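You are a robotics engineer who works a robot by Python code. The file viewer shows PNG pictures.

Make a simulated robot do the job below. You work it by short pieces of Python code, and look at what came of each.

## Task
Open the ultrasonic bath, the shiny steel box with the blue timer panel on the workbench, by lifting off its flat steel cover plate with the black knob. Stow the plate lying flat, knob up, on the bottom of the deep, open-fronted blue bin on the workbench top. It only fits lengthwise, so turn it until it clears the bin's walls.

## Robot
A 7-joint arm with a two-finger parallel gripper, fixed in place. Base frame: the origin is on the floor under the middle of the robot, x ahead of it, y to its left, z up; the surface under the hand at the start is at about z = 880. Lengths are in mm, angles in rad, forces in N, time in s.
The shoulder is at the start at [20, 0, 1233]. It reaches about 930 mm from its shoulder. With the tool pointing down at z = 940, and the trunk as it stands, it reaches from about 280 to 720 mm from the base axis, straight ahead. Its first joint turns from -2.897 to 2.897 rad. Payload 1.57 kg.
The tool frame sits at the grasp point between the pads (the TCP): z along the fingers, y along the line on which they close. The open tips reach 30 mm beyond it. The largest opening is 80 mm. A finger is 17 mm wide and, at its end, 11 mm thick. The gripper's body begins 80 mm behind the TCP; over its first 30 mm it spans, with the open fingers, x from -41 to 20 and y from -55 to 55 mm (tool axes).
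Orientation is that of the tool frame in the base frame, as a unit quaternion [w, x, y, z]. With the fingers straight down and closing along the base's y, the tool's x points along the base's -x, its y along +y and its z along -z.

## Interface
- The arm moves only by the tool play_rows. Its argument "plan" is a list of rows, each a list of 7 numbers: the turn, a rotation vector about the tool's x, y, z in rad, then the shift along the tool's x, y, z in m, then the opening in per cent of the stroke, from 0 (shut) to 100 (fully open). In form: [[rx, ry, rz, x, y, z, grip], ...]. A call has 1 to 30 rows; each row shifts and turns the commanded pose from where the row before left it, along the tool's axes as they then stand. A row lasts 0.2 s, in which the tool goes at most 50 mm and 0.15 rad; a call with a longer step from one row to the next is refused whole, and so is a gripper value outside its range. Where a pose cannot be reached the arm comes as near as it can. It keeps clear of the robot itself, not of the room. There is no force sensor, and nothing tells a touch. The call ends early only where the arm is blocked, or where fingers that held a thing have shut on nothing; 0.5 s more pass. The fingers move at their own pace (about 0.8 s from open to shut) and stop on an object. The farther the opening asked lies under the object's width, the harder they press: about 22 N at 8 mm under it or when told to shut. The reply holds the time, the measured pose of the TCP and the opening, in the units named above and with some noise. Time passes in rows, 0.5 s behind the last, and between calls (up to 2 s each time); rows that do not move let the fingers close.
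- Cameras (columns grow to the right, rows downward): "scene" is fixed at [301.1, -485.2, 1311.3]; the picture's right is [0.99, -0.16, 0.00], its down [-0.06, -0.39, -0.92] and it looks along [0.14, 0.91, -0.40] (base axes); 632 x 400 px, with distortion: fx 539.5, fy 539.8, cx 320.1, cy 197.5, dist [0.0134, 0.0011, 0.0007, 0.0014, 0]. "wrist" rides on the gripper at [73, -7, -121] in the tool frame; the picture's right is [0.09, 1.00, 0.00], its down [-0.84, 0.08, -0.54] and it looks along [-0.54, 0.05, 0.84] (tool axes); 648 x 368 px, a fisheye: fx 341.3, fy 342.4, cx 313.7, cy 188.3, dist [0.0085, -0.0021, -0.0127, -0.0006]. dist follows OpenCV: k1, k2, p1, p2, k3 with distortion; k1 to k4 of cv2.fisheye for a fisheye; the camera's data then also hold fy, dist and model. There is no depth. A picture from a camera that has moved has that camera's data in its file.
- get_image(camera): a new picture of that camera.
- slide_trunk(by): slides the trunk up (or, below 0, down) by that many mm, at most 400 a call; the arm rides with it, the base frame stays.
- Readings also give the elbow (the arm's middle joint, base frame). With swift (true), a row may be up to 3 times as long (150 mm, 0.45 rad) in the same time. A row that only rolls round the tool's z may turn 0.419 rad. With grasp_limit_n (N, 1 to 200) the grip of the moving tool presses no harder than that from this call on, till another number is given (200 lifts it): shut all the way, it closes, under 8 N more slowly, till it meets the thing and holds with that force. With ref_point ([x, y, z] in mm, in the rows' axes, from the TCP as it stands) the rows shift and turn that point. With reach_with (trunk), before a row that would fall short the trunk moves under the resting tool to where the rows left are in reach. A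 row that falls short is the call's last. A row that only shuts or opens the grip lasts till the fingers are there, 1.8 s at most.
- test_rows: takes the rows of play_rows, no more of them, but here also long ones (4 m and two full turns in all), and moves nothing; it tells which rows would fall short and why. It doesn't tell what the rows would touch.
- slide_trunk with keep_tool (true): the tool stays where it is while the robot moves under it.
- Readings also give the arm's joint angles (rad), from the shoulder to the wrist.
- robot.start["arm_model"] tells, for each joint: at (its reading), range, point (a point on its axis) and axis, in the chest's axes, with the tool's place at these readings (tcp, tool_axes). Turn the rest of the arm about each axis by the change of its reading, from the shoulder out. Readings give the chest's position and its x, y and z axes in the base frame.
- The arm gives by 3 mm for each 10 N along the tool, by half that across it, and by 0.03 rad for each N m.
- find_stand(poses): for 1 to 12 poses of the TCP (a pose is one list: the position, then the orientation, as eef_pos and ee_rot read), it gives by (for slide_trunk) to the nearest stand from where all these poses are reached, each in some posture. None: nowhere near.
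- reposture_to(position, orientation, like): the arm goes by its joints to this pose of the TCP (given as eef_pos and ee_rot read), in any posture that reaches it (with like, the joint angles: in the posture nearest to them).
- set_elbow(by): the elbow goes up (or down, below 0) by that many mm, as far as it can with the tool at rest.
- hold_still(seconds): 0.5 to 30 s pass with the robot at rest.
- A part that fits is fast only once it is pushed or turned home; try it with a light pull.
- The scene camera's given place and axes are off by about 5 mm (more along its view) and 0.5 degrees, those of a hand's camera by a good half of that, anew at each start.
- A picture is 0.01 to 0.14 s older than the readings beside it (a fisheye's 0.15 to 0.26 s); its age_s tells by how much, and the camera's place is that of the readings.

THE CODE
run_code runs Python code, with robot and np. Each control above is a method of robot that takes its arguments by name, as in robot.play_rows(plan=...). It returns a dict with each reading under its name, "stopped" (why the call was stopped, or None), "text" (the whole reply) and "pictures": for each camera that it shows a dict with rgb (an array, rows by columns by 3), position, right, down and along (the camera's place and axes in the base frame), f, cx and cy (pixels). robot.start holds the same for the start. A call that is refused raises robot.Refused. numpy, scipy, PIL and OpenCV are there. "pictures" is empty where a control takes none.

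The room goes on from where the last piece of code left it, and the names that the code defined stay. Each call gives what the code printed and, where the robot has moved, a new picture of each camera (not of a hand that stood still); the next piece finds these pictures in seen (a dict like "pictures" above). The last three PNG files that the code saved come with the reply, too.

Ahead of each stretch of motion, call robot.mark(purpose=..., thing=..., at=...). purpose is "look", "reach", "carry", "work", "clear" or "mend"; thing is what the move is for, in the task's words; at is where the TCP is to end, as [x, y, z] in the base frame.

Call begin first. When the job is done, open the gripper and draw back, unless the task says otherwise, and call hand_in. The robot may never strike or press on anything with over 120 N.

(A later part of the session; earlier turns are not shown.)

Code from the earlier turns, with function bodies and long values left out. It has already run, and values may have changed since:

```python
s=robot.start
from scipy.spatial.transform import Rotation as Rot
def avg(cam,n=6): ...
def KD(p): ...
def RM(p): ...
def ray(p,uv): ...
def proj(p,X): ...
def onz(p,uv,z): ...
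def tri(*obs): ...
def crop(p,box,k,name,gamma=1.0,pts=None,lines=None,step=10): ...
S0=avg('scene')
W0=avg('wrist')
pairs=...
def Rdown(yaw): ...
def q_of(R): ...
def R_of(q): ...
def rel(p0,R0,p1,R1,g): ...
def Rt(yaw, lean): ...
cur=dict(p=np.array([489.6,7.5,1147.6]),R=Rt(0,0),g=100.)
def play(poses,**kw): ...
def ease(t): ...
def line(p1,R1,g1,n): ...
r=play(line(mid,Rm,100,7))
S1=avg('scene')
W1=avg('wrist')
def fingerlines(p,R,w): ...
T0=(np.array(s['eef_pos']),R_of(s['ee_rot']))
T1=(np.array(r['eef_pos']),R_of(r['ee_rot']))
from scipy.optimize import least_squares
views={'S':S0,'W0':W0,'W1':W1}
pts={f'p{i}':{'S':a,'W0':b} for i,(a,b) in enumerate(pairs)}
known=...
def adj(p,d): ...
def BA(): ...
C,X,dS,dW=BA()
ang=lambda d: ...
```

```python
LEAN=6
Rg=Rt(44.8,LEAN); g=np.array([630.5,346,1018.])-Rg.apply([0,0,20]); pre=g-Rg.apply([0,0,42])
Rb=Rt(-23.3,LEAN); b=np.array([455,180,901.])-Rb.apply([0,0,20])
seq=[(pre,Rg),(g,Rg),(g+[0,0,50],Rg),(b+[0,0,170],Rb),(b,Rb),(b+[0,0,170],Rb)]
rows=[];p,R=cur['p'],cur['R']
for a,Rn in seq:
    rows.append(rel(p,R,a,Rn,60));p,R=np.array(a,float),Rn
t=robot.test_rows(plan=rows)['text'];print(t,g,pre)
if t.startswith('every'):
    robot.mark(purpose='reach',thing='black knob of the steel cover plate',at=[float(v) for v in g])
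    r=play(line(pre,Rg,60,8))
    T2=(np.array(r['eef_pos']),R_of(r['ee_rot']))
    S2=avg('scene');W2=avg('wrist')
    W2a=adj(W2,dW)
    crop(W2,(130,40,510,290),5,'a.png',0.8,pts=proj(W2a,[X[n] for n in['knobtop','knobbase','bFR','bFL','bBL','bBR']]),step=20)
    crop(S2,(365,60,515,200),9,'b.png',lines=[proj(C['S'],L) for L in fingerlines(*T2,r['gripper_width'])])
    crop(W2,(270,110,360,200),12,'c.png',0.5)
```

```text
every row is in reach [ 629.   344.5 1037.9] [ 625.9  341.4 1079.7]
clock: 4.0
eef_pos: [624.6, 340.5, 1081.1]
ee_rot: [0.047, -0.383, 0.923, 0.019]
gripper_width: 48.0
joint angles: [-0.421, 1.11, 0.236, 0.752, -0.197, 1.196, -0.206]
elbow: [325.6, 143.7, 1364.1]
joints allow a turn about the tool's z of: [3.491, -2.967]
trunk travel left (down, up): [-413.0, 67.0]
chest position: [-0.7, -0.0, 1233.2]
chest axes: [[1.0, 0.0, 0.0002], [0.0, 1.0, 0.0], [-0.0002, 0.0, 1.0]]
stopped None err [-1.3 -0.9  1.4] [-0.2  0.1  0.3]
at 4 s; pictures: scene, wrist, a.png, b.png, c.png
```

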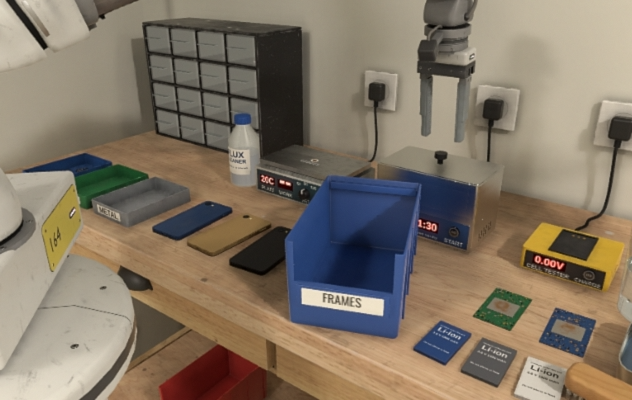

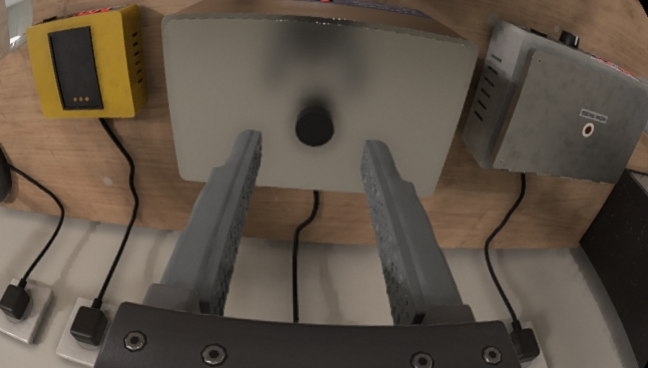

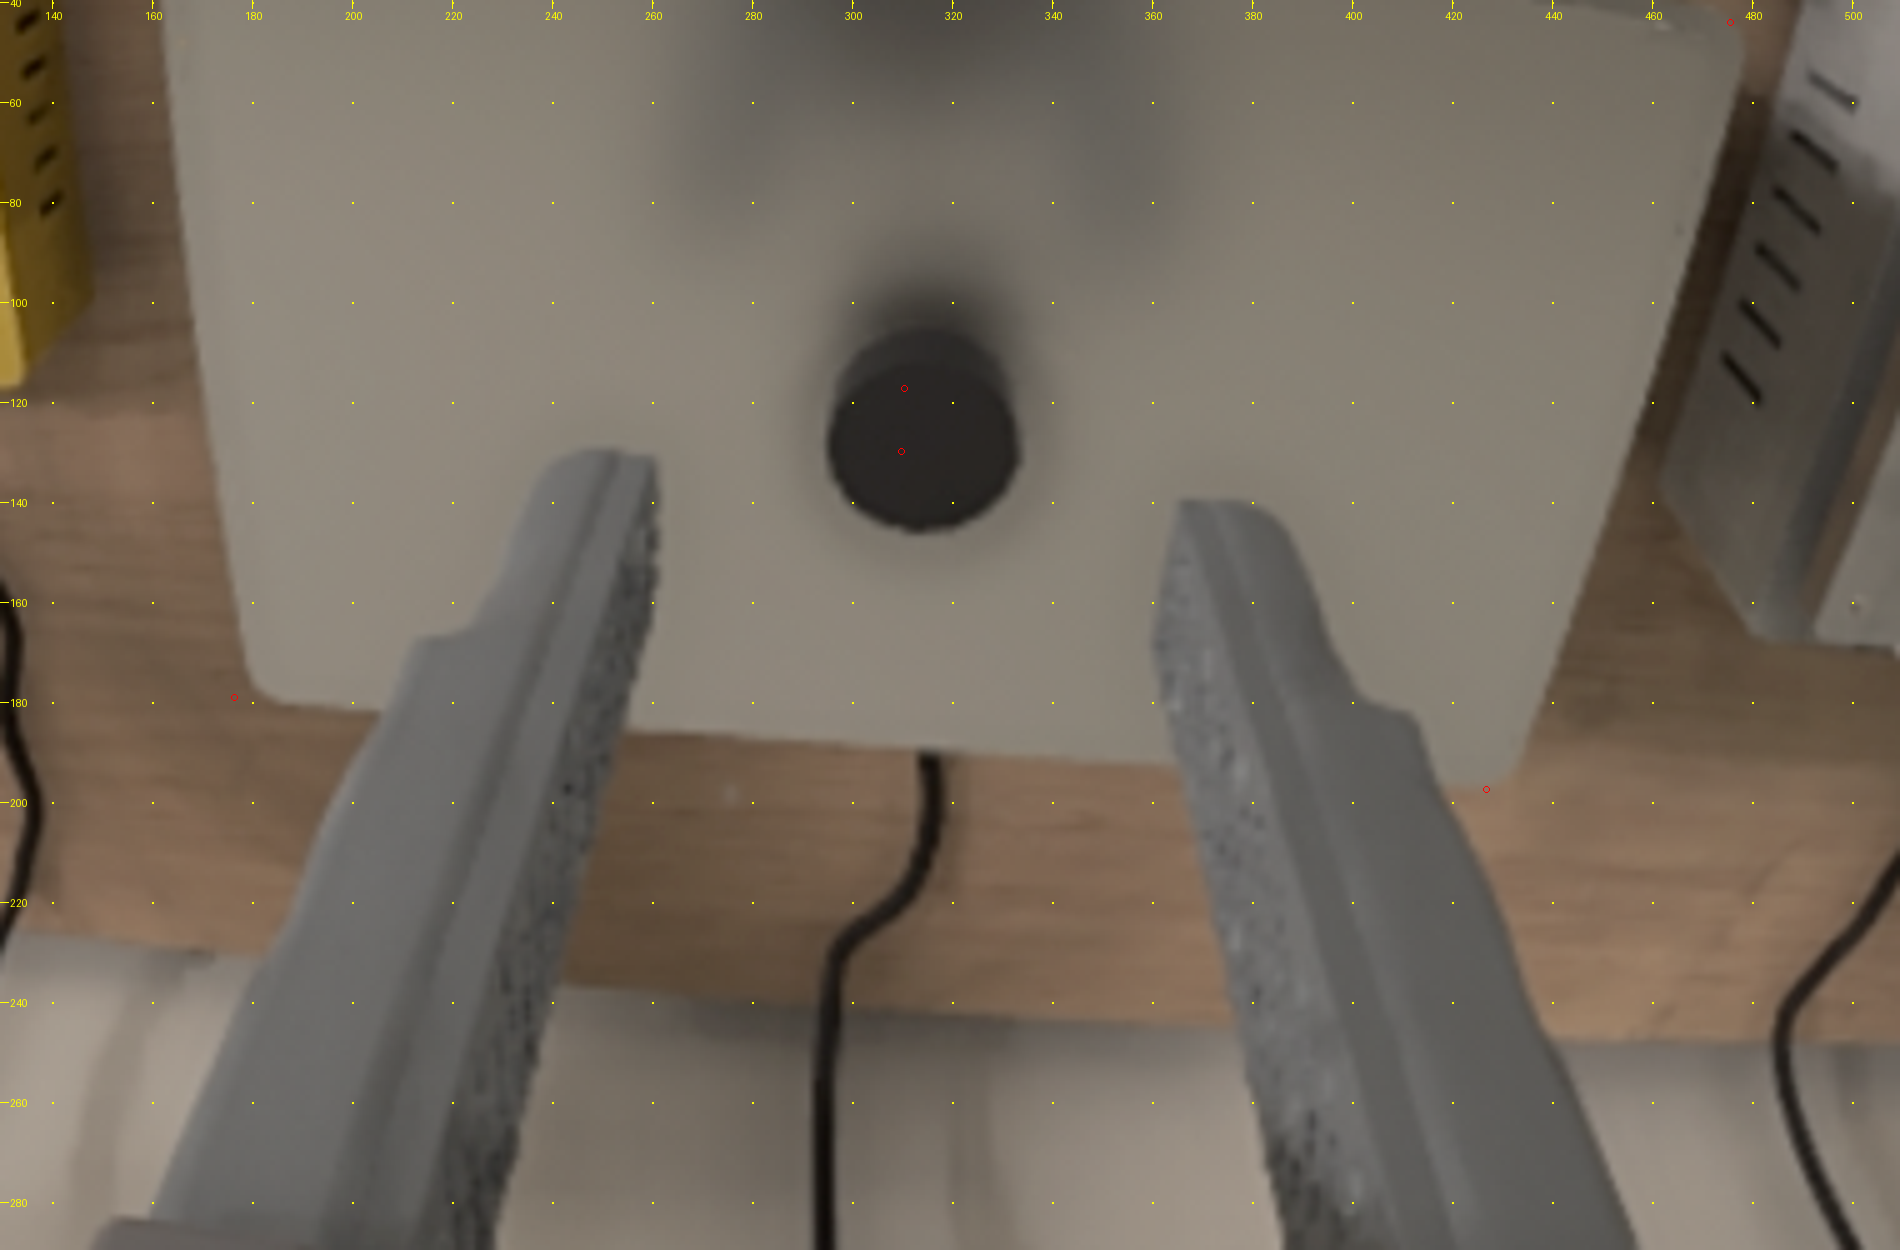

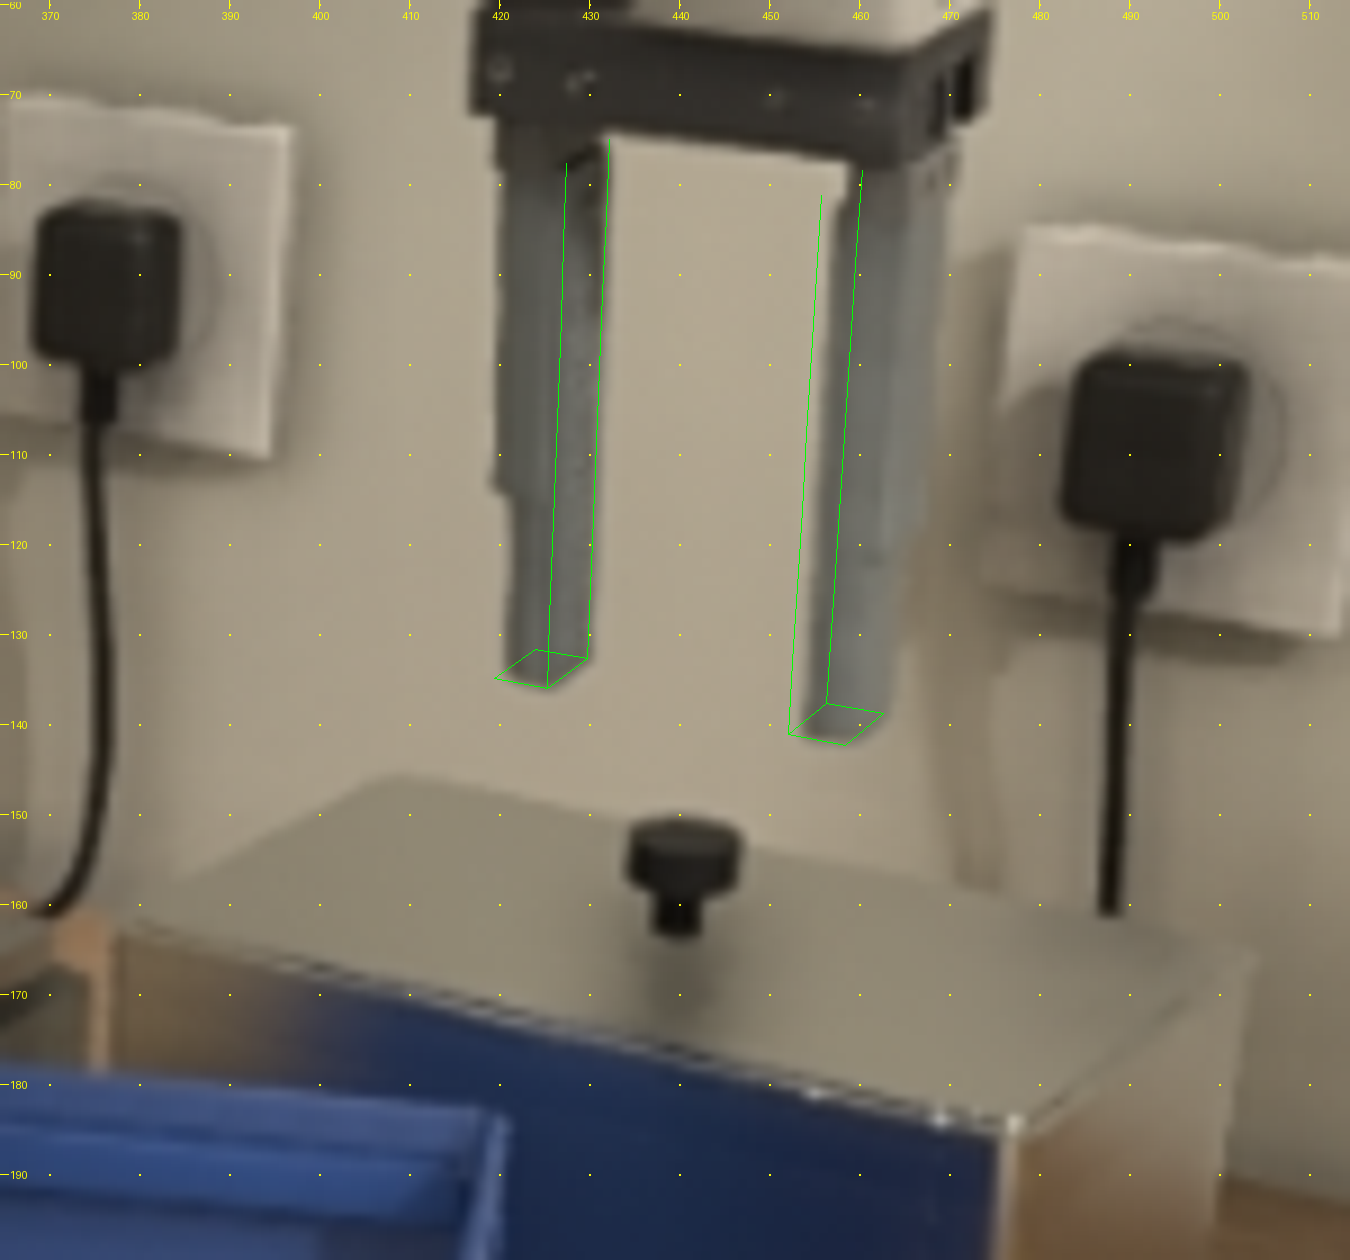

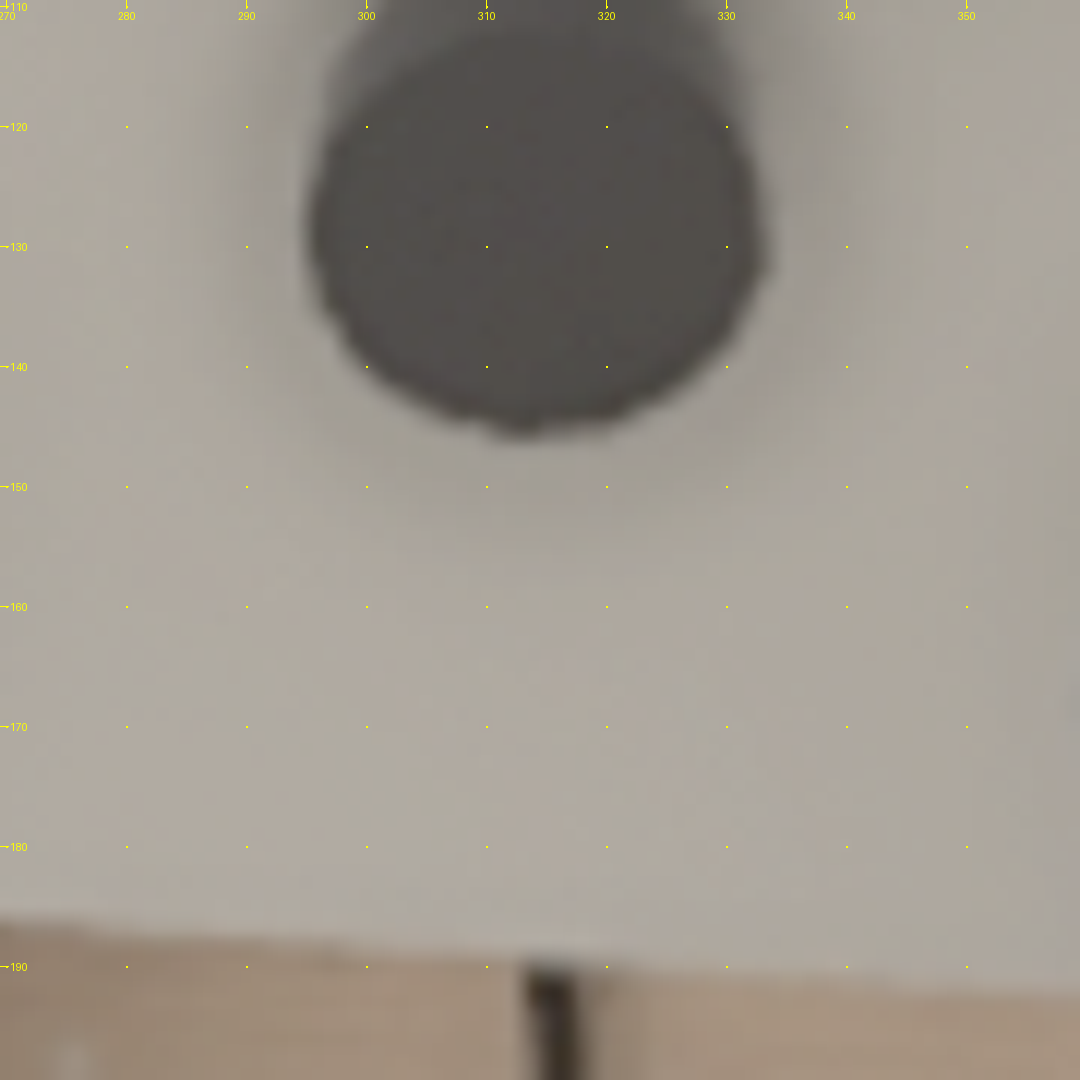

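```python
views['W2']=W2
pts['knobtop']['W2']=(314.2,129);pts['bBR']['W2']=(180.3,179.3);pts['bBL']['W2']=(431.3,197.3);pts['bFL']['W2']=(479,42.5);pts['bFR']['W2']=(162,15)
known+=[(T2,'S',[8.5,24,30],(425.5,136),.7),(T2,'S',[-8.5,24,30],(430,132.7),.7),(T2,'S',[8.5,-24,30],(453.2,141),.7),(T2,'S',[-8.5,-35,30],(463,138.5),.7),
(T2,'W2',[8.5,-24,30],(260.7,130.5),2),(T2,'W2',[8.5,24,30],(365,139.3),2),(T2,'W2',[-8.5,-24,30],(260.5,160),2),(T2,'W2',[-8.5,24,30],(359.7,168),2)]
C,X,dS,dW=BA()
for n in X:
    if n[0]!='p' or n[1]=='o' or n=='p10': print(n,X[n],[round(float(np.linalg.norm(proj(C[v],X[n])[0]-uv)),1) for v,uv in pts[n].items()])
for a,b in[('bFR','bFL'),('bBR','bBL'),('bFR','bBR'),('bFL','bBL'),('binBR','binBL'),('floorBR','floorBL')]: print(a,b,np.linalg.norm(X[b]-X[a]),ang(X[b]-X[a]))
print('knob in tool',T2[1].inv().apply(X['knobtop']-T2[0]),'dia',np.linalg.norm(onz(C['W2'],(295,127.5),X['knobtop'][2])-onz(C['W2'],(333.5,130.5),X['knobtop'][2])))
zr=(X['binBR'][2]+X['binBL'][2]+X['postR_top'][2])/3
FLb=onz(C['S'],(284,240),zr);FRb=onz(C['S'],(403.7,254.7),zr);FRw=onz(C['W0'],(363.5,76.5),zr)
print(zr,FLb,FRb,FRw,ang(X['binBL']-FLb),ang(X['binBR']-FRb),ang(FLb-FRb),np.linalg.norm(FLb-FRb),np.linalg.norm(X['binBR']-FRb))
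binC=(FLb+FRb+X['binBR']+X['binBL'])/4;print(binC)
crop(W2,(140,0,500,70),5,'a.png',0.8,pts=proj(C['W2'],[X[n] for n in['bFR','bFL']]),step=20)
```

```text
rms 0.4557838732834467 scene [-5.11, -5.28, -7.39, 0.05, -0.44, -0.32] wrist [0.95, -1.26, 1.49, 0.21, -0.08, 0.15]
p10 [691.2 108.6 879.1] [0.2, 0.2, 0.2]
floorBL [434.1 308.8 885.6] [0.1, 0.3, 0.2]
postR_top [ 467.3   51.5 1003.5] [0.6, 0.4]
postR_low [468.4  53.  946.2] [0.5, 0.4]
gFL [654.8 145.3 879.1] [0.0, 0.0]
floorBR [557.8 256.3 886.8] [0.0, 0.0]
knobtop [ 629.2  346.5 1022.5] [0.2, 0.1, 0.1]
knobbase [ 630.5  348.2 1002.9] [0.0, 0.0]
start [630.2 260.7 914. ] [0.1, 0.1, 0.1]
bFR [ 653.   239.8 1002.3] [1.1, 0.9, 0.3, 0.2]
bFL [ 522.1  369.2 1002.3] [1.0, 0.7, 0.4, 0.2]
bBL [ 604.8  453.3 1002.2] [0.3, 0.1, 0.6, 0.5]
bBR [ 737.4  322.3 1001.8] [0.4, 0.4, 0.2]
binBR [ 568.2  261.6 1003.2] [0.2, 0.5, 0.5]
binBL [ 430.4  320.4 1002.3] [0.4, 0.3, 0.1]
bFR bFL 184.0463127312909 135.3
bBR bBL 186.37760656486054 135.4
bFR bBR 118.06555534636215 44.3
bFL bBL 117.88466386695694 45.5
binBR binBL 149.88666556275288 156.9
floorBR floorBL 134.3732473585679 157.0
knob in tool [-1.5  1.1 59.1] dia 21.649333064374787
1003.0127988509447 [ 340.1  104.7 1003. ] [ 476.6   47.6 1003. ] [ 479.2   48.  1003. ] 67.3 66.8 157.3 147.9935393794171 232.8201457721968
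[ 453.8  183.6 1002.9]
at 4 s; pictures: a.png
```

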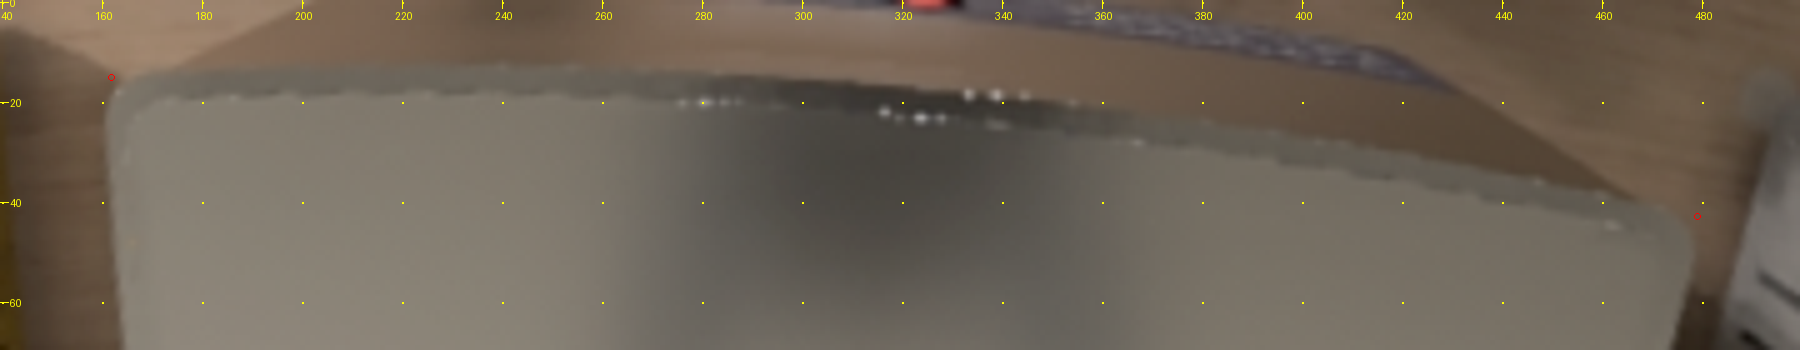

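```python
g=np.array([629.6,346.8,1017.7])-Rg.apply([0,0,20])
robot.mark(purpose='reach',thing='black knob of the steel cover plate',at=[float(v) for v in g])
r=play(line(g,Rg,48,5)+[(g,Rg,0)])
T3=(np.array(r['eef_pos']),R_of(r['ee_rot']))
S3=avg('scene');W3=adj(avg('wrist'),dW)
crop(S3,(365,90,515,200),9,'a.png')
crop(W3,(60,0,580,280),3,'b.png',0.8,pts=proj(W3,[X[n] for n in['knobtop','bFR','bFL','bBL','bBR']]),step=20)
```

```text
clock: 6.1
eef_pos: [628.4, 348.0, 1037.1]
ee_rot: [0.047, -0.382, 0.923, 0.019]
gripper_width: 21.0
joint angles: [-0.431, 1.187, 0.227, 0.724, -0.201, 1.148, -0.204]
elbow: [332.7, 149.2, 1337.4]
joints allow a turn about the tool's z of: [3.491, -2.967]
trunk travel left (down, up): [-413.0, 67.0]
chest position: [-0.5, -0.0, 1233.2]
chest axes: [[1.0, 0.0, 0.0], [0.0, 1.0, 0.0], [0.0, 0.0, 1.0]]
stopped None err [ 0.3  2.7 -0.5] [-0.2  0.1  0.2]
at 6 s; pictures: scene, wrist, a.png, b.png
```

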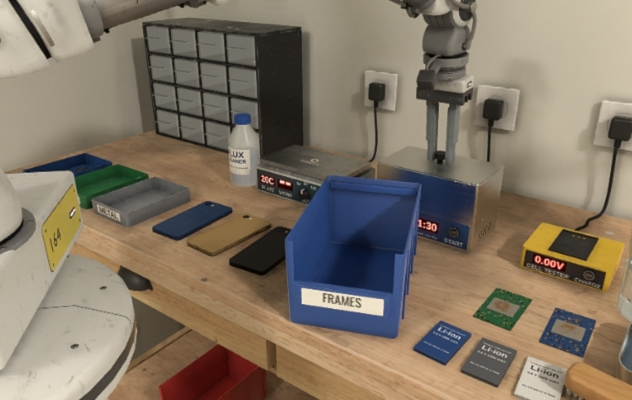

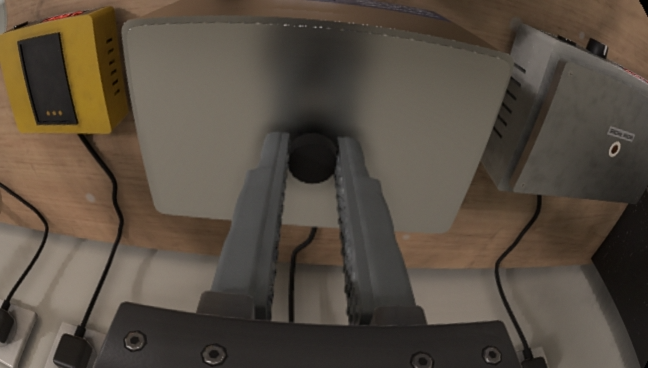

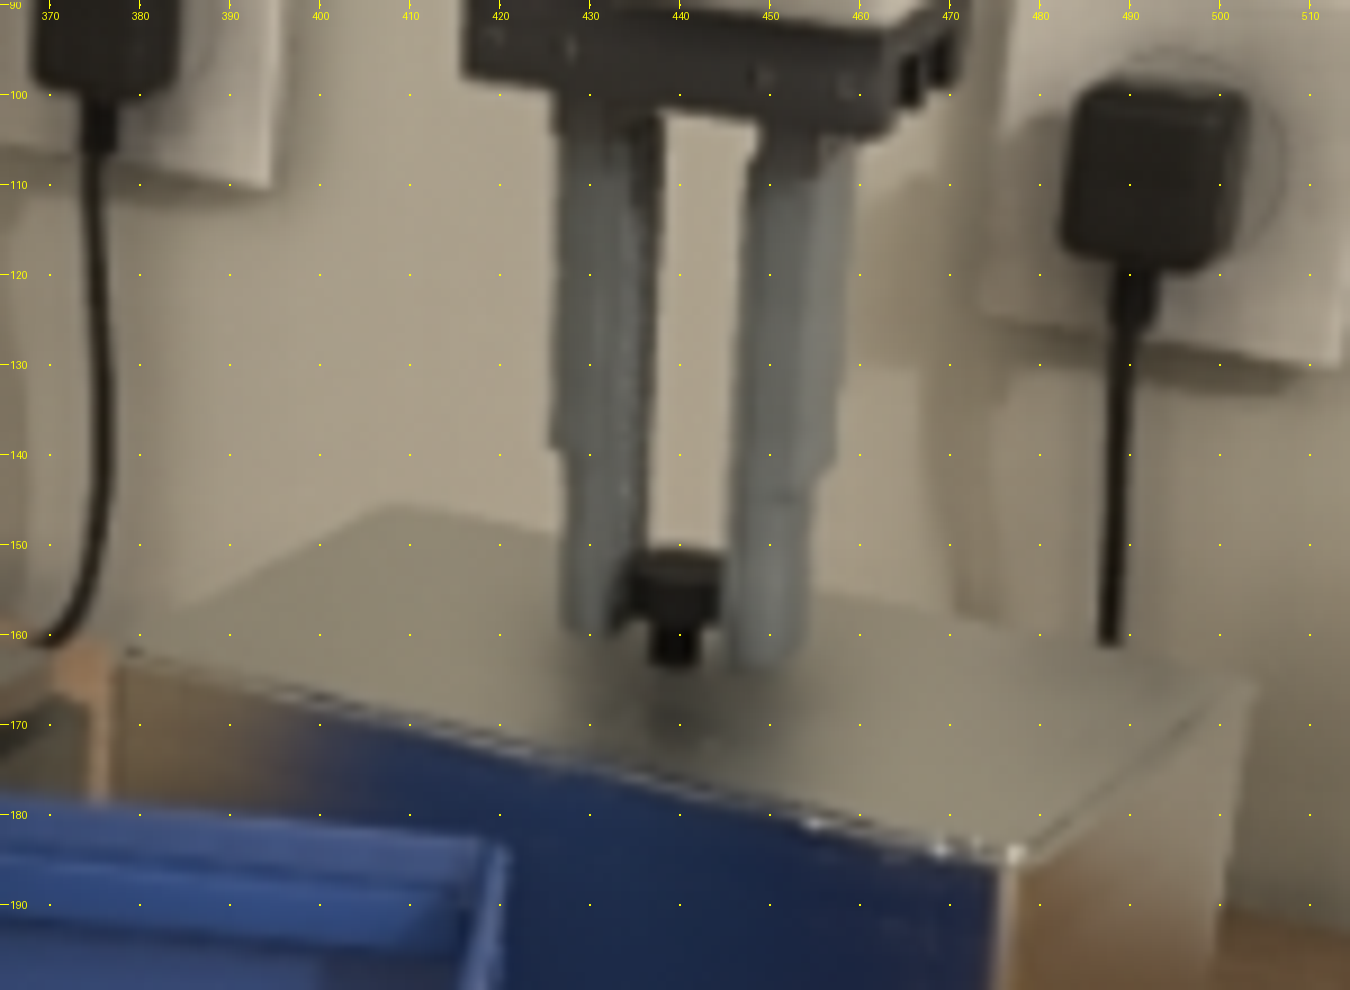

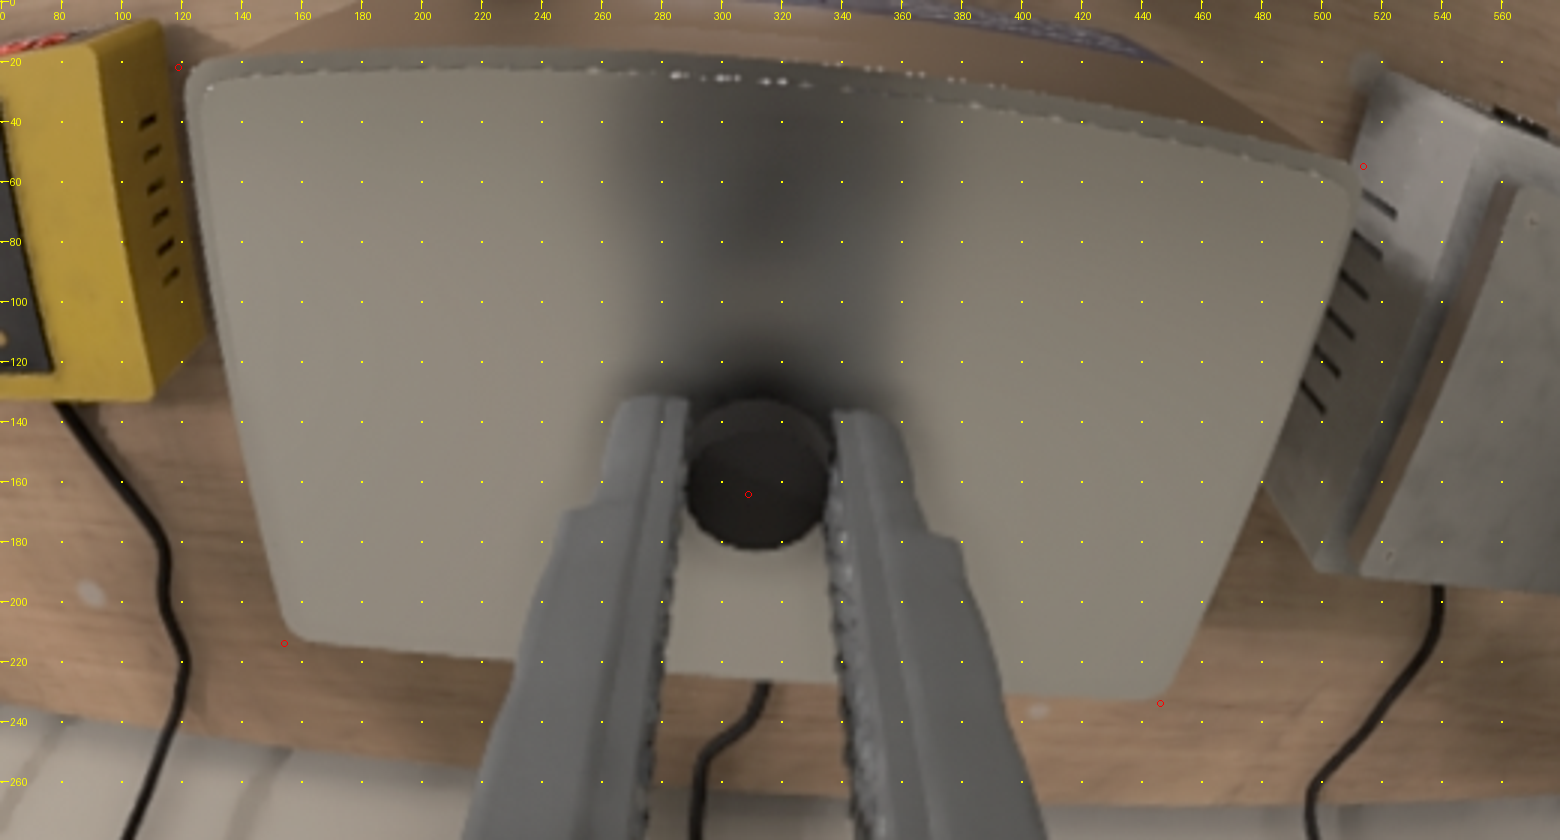

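```python
kt=np.array([0,0,20.])   # knob head in tool
k0=cur['p']+Rg.apply(kt)
k1=np.array([binC[0],binC[1],k0[2]+35])
yaw0,yaw1=44.8,-23.4
N=19;poses=[]
for i in range(1,N+1):
    u=ease(np.clip((i-3)/(N-3),0,1))
    z=k0[2]+55*ease(np.clip(i/6,0,1))-20*ease(np.clip((i-12)/(N-12),0,1))
    R=Rt(yaw0+(yaw1-yaw0)*u,LEAN);k=k0+(k1-k0)*u;k[2]=z
    poses.append((k-R.apply(kt),R,0))
Rb=Rt(yaw1,LEAN)
robot.mark(purpose='carry',thing='steel cover plate into the blue bin',at=[float(v) for v in np.array([binC[0],binC[1],899])-Rb.apply(kt)])
r=play(poses)
T4=(np.array(r['eef_pos']),R_of(r['ee_rot']))
S4=adj(avg('scene'),dS);W4r=avg('wrist');W4=adj(W4r,dW)
crop(S4,(270,110,510,345),6,'a.png',0.8)
def seg(a,b,n=12): return np.linspace(a,b,n)
rim=[FLb,FRb,X['binBR'],X['binBL'],FLb]
crop(W4,(0,0,648,368),3,'b.png',0.7,lines=[proj(W4,seg(rim[i],rim[i+1])) for i in range(4)],step=20)
```

```text
clock: 10.4
eef_pos: [451.8, 183.9, 1073.7]
ee_rot: [0.051, 0.202, 0.978, -0.01]
gripper_width: 21.0
joint angles: [-0.527, 0.51, -0.106, 1.916, -0.044, 0.649, 0.878]
elbow: [199.1, 99.2, 1530.2]
joints allow a turn about the tool's z of: [2.967, -4.712]
trunk travel left (down, up): [-413.0, 67.0]
chest position: [-0.5, -0.0, 1233.2]
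chest axes: [[1.0, 0.0, 0.0], [0.0, 1.0, 0.0], [0.0, 0.0, 1.0]]
stopped None err [-0.1 -0.5  1.1] [0.1 0.  0.1]
at 10 s; pictures: scene, wrist, a.png, b.png
```

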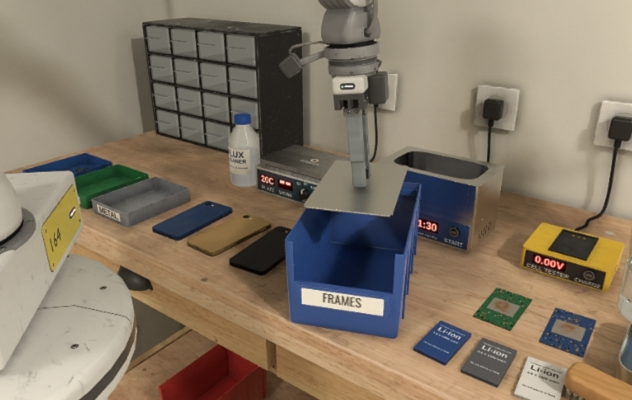

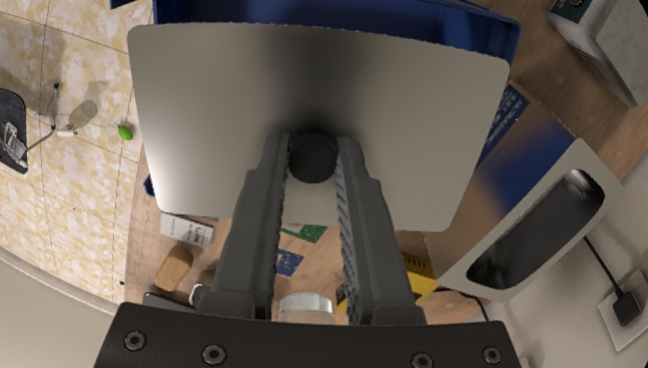

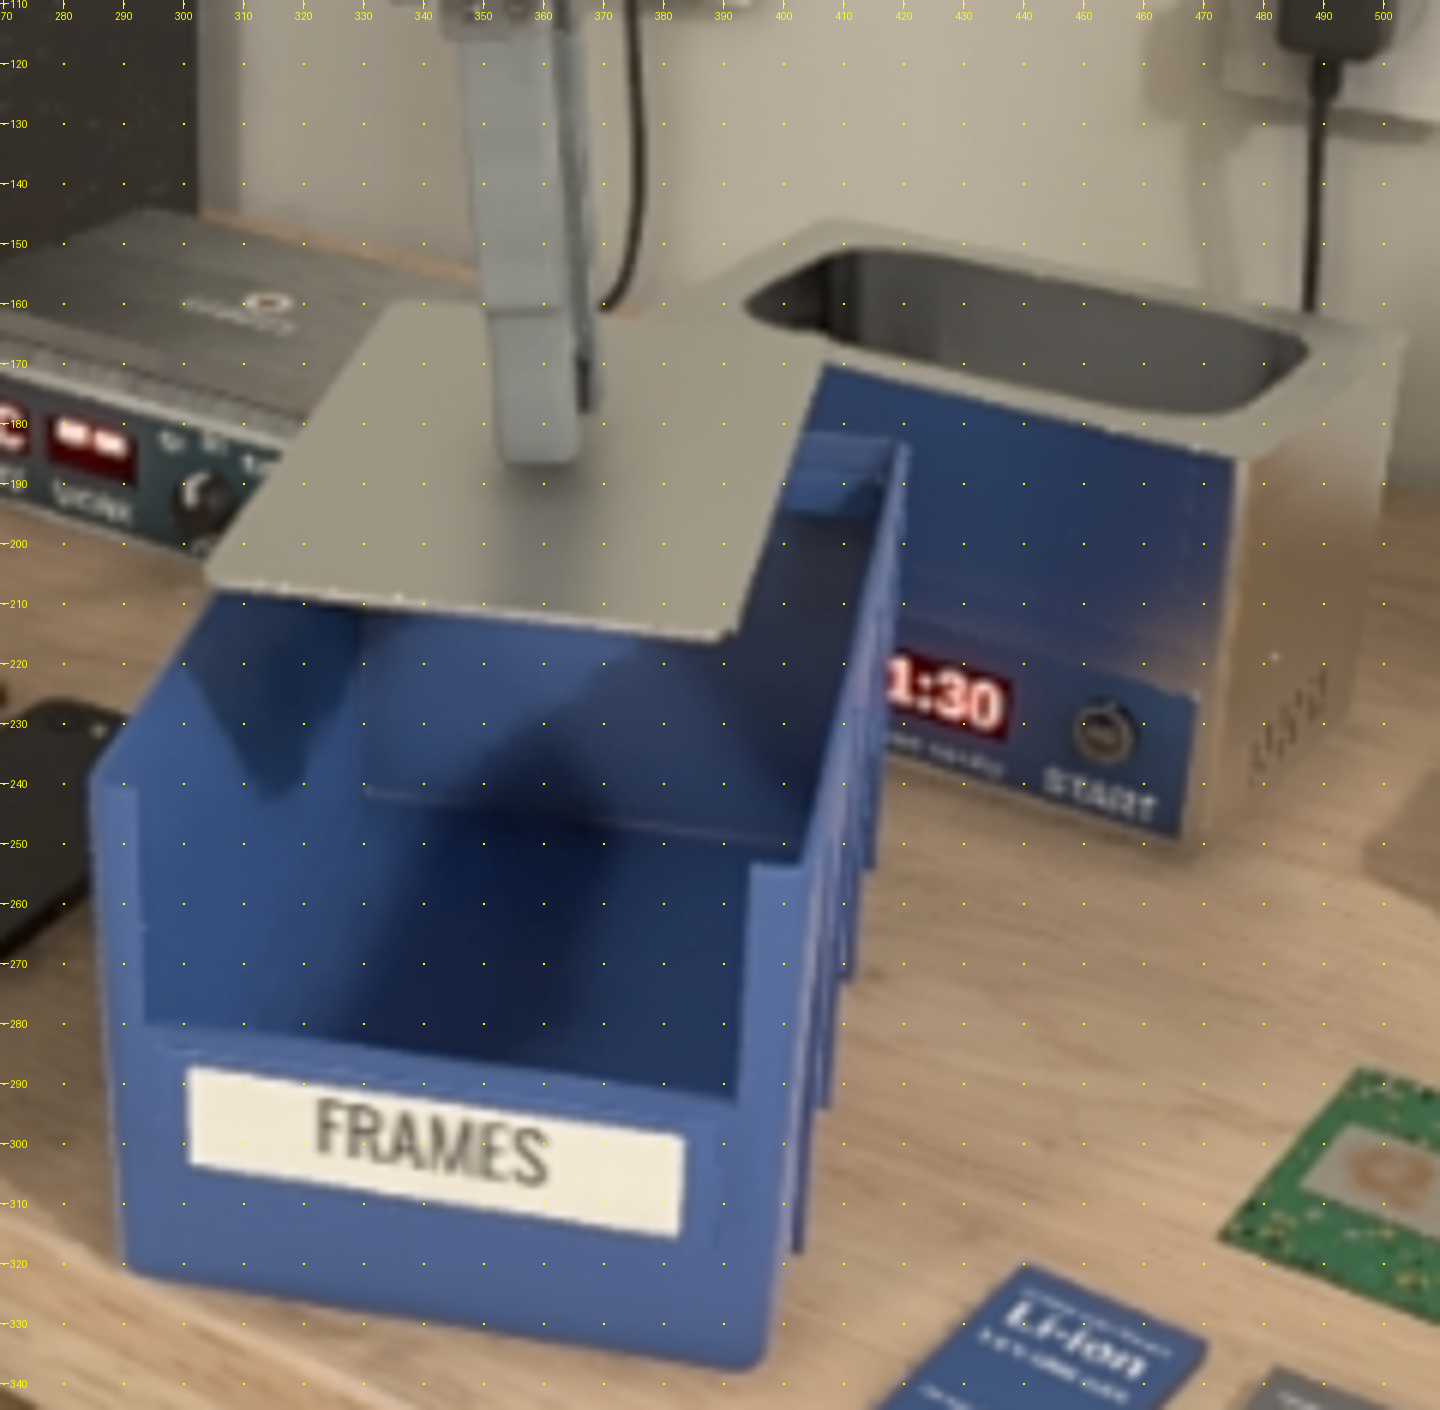

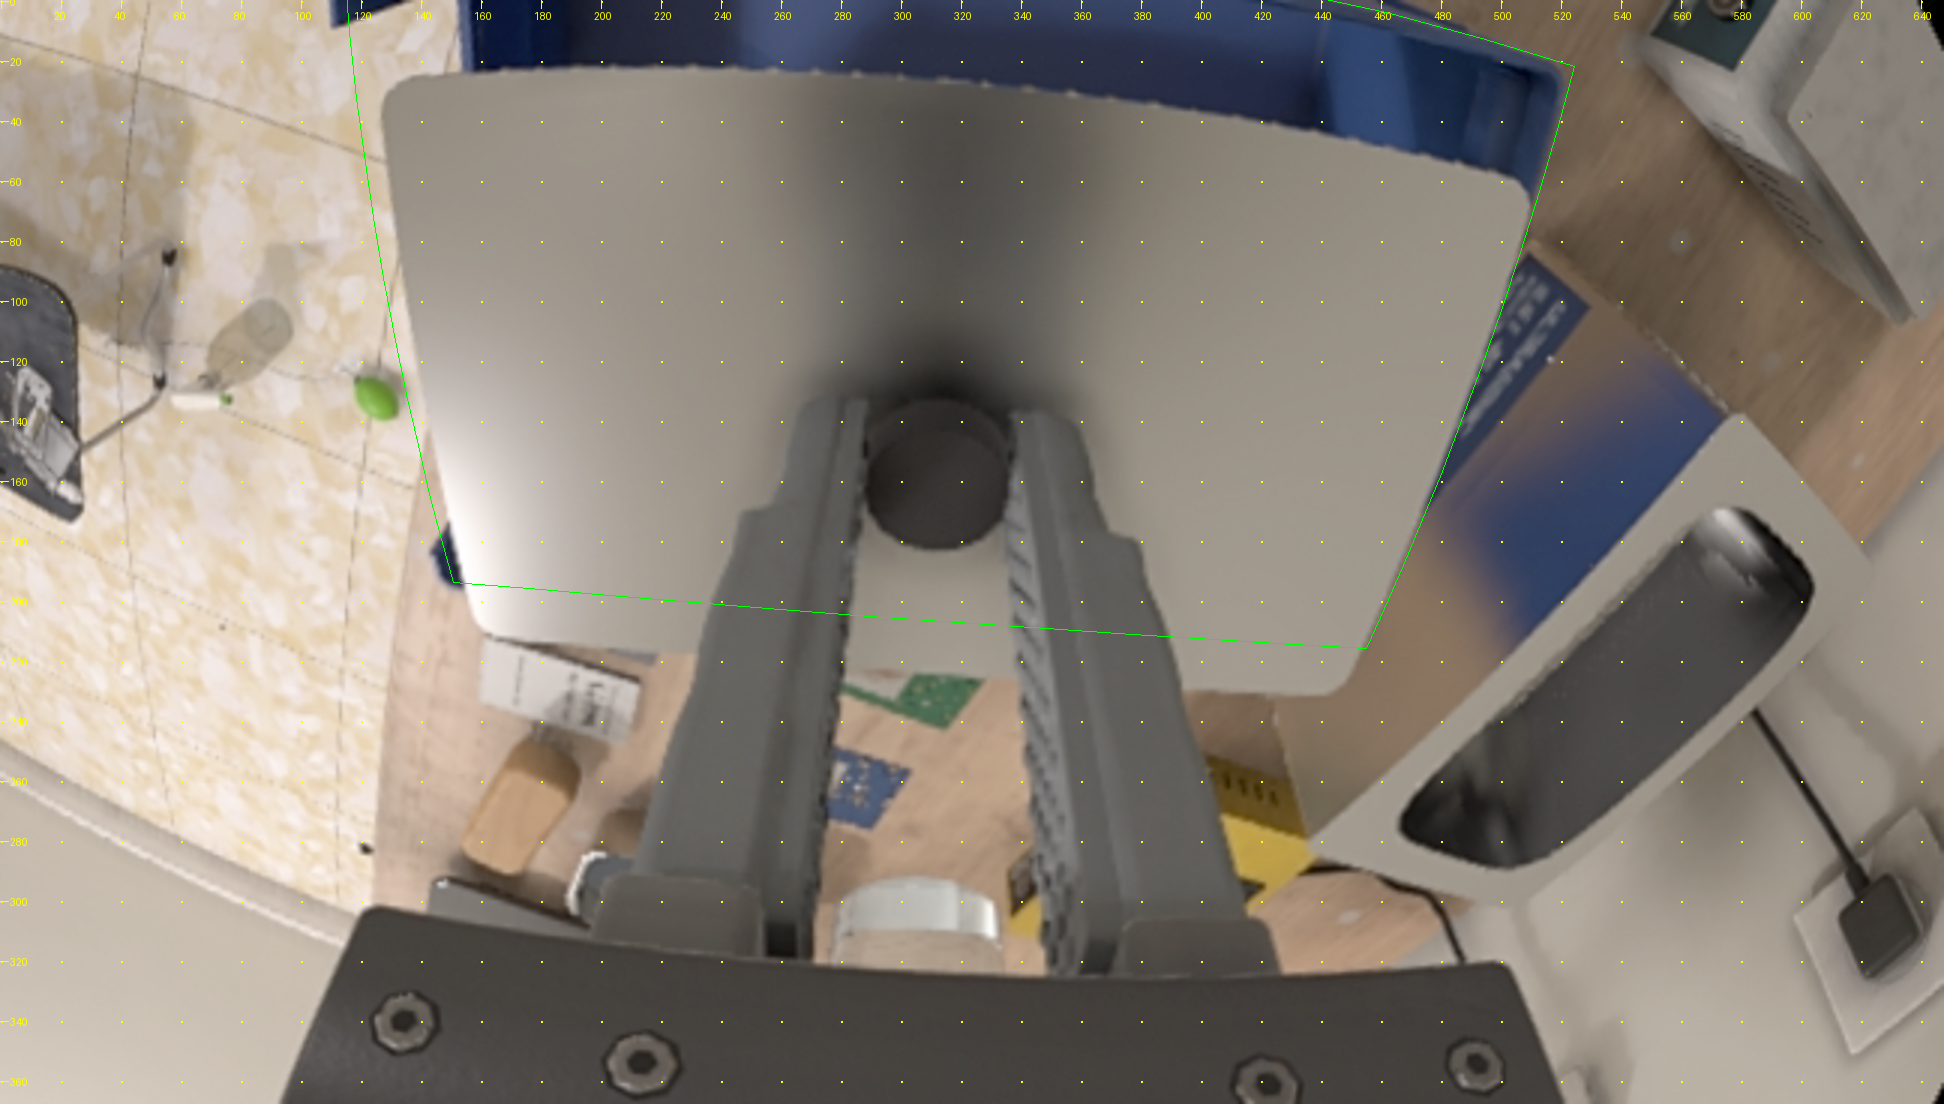

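```python
views['W4']=W4r
pts['binBL']['W4']=(521.5,23);pts['bFL']['W4']=(579,136.7);pts['bFR']['W4']=(434,280)
C,X,dS,dW=BA()
ul=np.array([np.cos(np.radians(67)),np.sin(np.radians(67)),0]);uw=np.array([ul[1],-ul[0],0])
B=lambda P:np.array([(P-binC)@uw,(P-binC)@ul,P[2]])
for n in['binBL','binBR','floorBL','floorBR','postR_top','postR_low','p10','bFL']: print(n,B(X[n]))
zr=(X['binBR'][2]+X['binBL'][2]+X['postR_top'][2])/3
print('front rim',B(onz(C['S'],(284,240),zr)),B(onz(C['S'],(403.7,254.7),zr)),B(onz(C['W4'],(149,195),zr)))
print('postL',B(tri((C['S'],(292.2,240.7)),(C['W4'],(109.7,9)))[0]),'postR',B(tri((C['S'],(394.5,253.5)),(C['W4'],(143,183)))[0]))
print('front foot',B(onz(C['S'],(290,321.7),878.5)),B(onz(C['S'],(397,338.7),878.5)))
for n,a,b in[('near-left',(302.5,206),(125.5,25.5)),('near-right',(391.8,215.8),(158,212)),('far-left',(334.5,158.7),(513,60)),('far-right',(407.7,166),(447.5,232))]:
    P,e=tri((C['S'],a),(C['W4'],b));print(n,B(P),e)
for z in(881,884,887):
    print(z,'right junction',B(onz(C['W0'],(440,98.5),z)),B(onz(C['W1'],(350,38),z)),'left',B(onz(C['W0'],(520,26.5),z)),B(onz(C['W0'],(500,9),z)))
crop(S0,(320,225,410,265),16,'a.png',0.5)
crop(W4,(400,0,540,80),12,'b.png',0.45)
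```

```text
rms 0.5162168691719239 scene [-5.18, -5.24, -6.94, 0.04, -0.41, -0.44] wrist [1.21, -1.84, 1.39, 0.02, -0.13, 0.09]
binBL [ -73.9  114.8 1003.4]
binBR [  75.   116.3 1003.4]
floorBL [-66.4 107.3 885.6]
floorBR [ 67.8 107.5 887.1]
postR_top [  64.2 -116.2 1003.5]
postR_low [  64.8 -114.4  946.3]
p10 [248.3  23.9 879.6]
bFL [  -9.3  197.5 1002.7]
front rim [ -73.1 -118.3 1003.4] [  74.5 -116.9 1003.4] [  76.1 -117.9 1003.4]
postL [ -61.9 -120.1 1004.9] postR [  63.8 -119.4 1004.8]
front foot [ -69.1 -113.8  878.5] [  73.5 -112.6  878.5]
near-left [ -57.5  -90.  1039.1] [0.4, 0.4]
near-right [  55.5  -91.7 1040.5] [0.5, 0.5]
far-left [ -57.9   91.3 1040. ] [0.1, 0.1]
far-right [  55.5   91.8 1039.5] [1.1, 1.1]
881 right junction [ 69.1  11.4 881. ] [ 69.6  59.  881. ] left [-68.4  48.2 881. ] [-67.8  12.1 881. ]
884 right junction [ 68.8   9.9 884. ] [ 69.4  58.2 884. ] left [-67.6  46.4 884. ] [-67.   10.6 884. ]
887 right junction [ 68.6   8.4 887. ] [ 69.2  57.5 887. ] left [-66.8  44.6 887. ] [-66.1   9.1 887. ]
at 10 s; pictures: a.png, b.png
```

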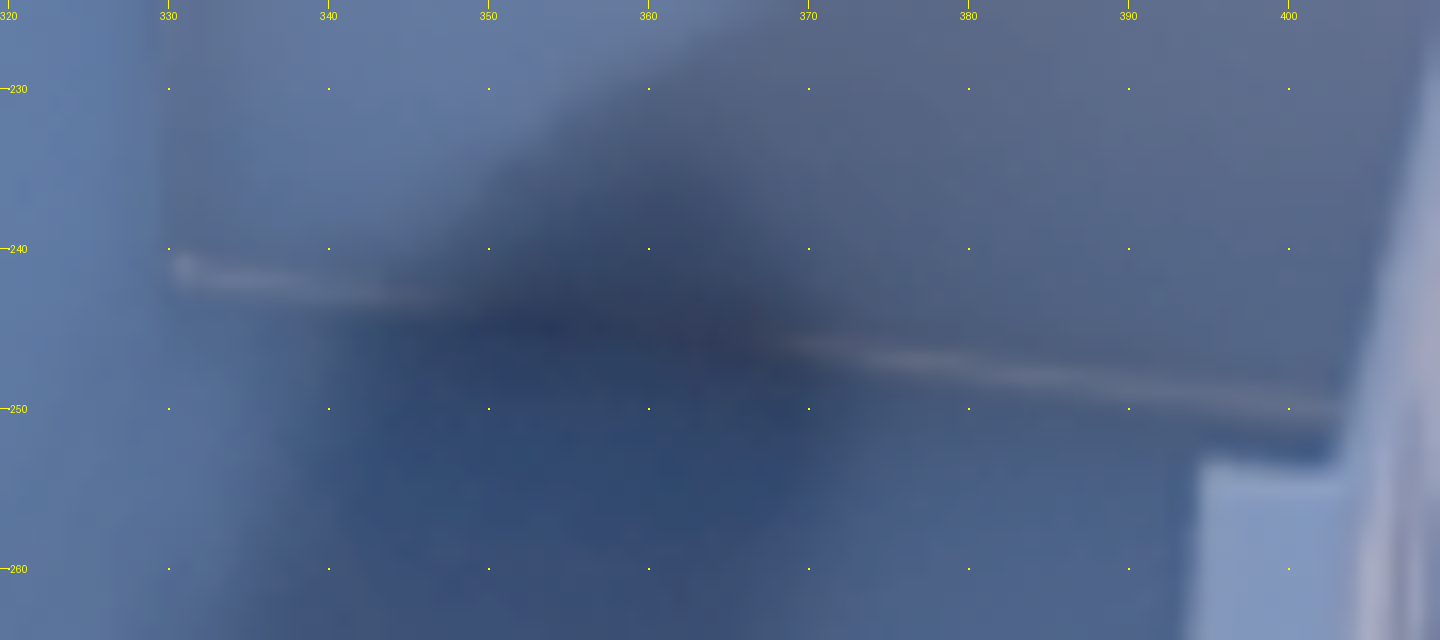

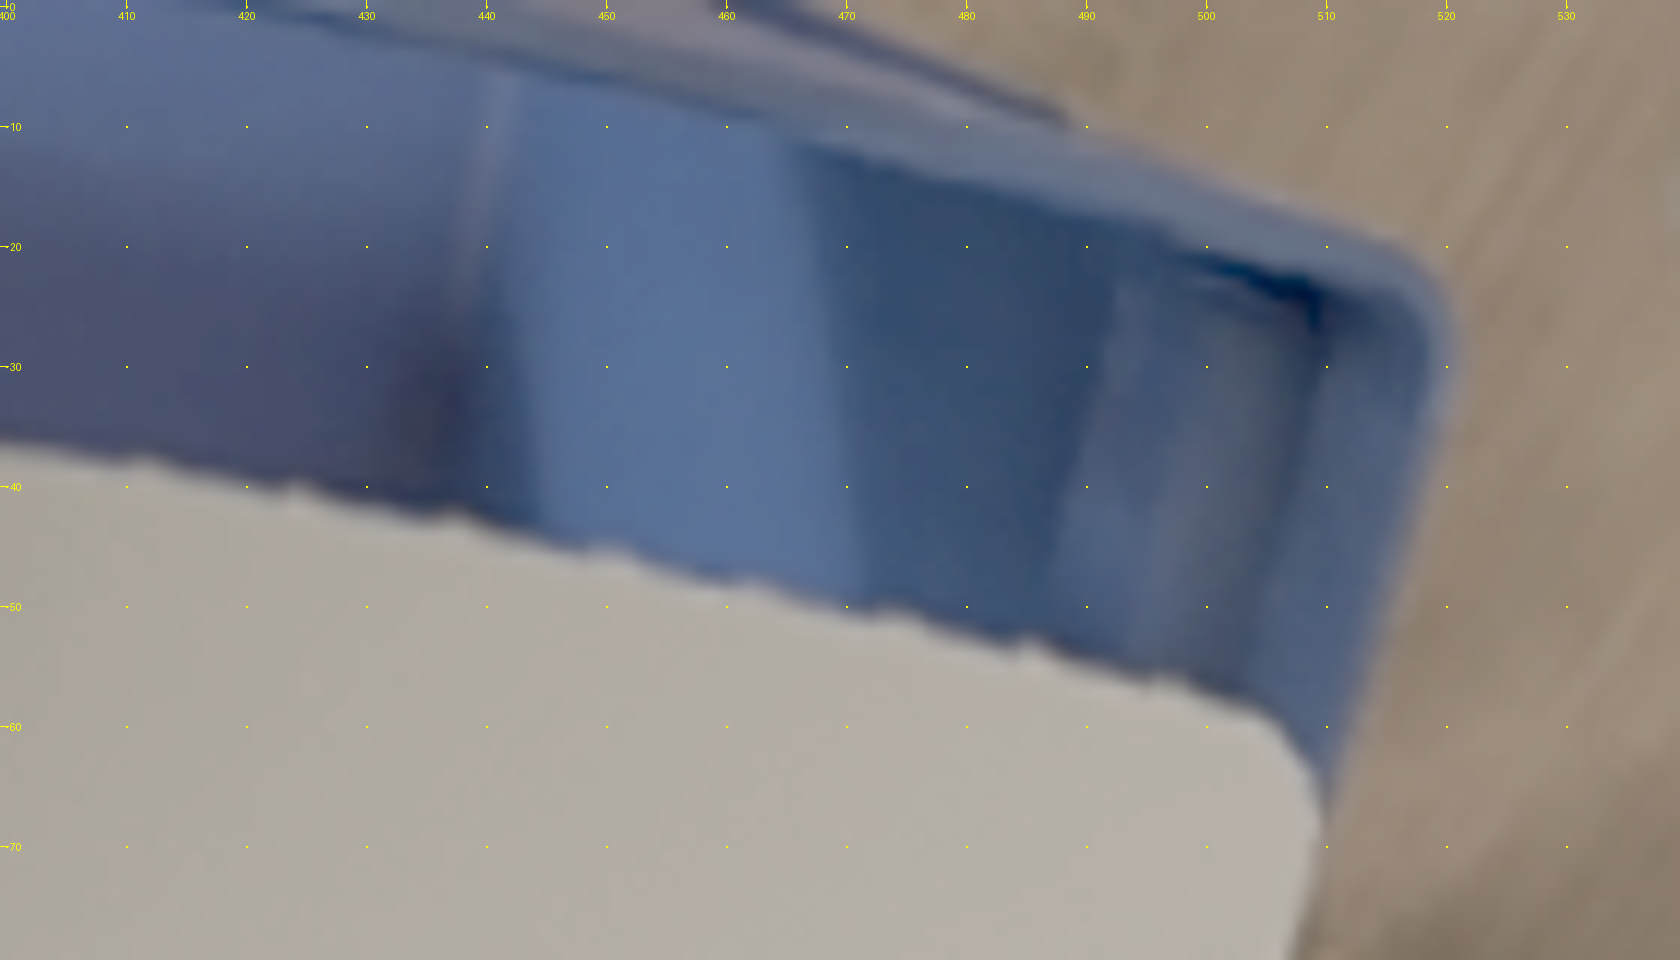

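```python
pA=cur['p'].copy();pB=pA+2*uw-3*ul;pB[2]=919.5
robot.mark(purpose='carry',thing='steel cover plate onto the bottom of the blue bin',at=[float(v) for v in pB])
fr=[.03,.10,.21,.34,.47,.60,.72,.82,.895,.945,.975,.992,1]
poses=[]
for f in fr:
    p=pA+(pB-pA)*min(1,f/.21);p[2]=pA[2]+(pB[2]-pA[2])*f;poses.append((p,Rb,0))
r=play(poses)
T5=(np.array(r['eef_pos']),R_of(r['ee_rot']))
S5=adj(avg('scene'),dS);W5=adj(avg('wrist'),dW)
crop(S5,(265,140,440,345),7,'a.png',0.6)
crop(W5,(0,0,648,368),3,'b.png',0.6,step=20)
```

```text
clock: 13.3
eef_pos: [453.2, 181.5, 919.9]
ee_rot: [0.051, 0.202, 0.978, -0.01]
gripper_width: 21.0
joint angles: [-0.511, 0.853, -0.096, 1.902, -0.023, 0.319, 0.878]
elbow: [278.1, 142.4, 1445.2]
joints allow a turn about the tool's z of: [3.142, -4.887]
trunk travel left (down, up): [-413.0, 67.0]
chest position: [-0.4, -0.0, 1233.2]
chest axes: [[1.0, 0.0, -0.0001], [0.0, 1.0, 0.0], [0.0001, 0.0, 1.0]]
stopped None err [0.6 0.6 0.4] [0.1 0.  0.1]
at 13 s; pictures: scene, wrist, a.png, b.png
```

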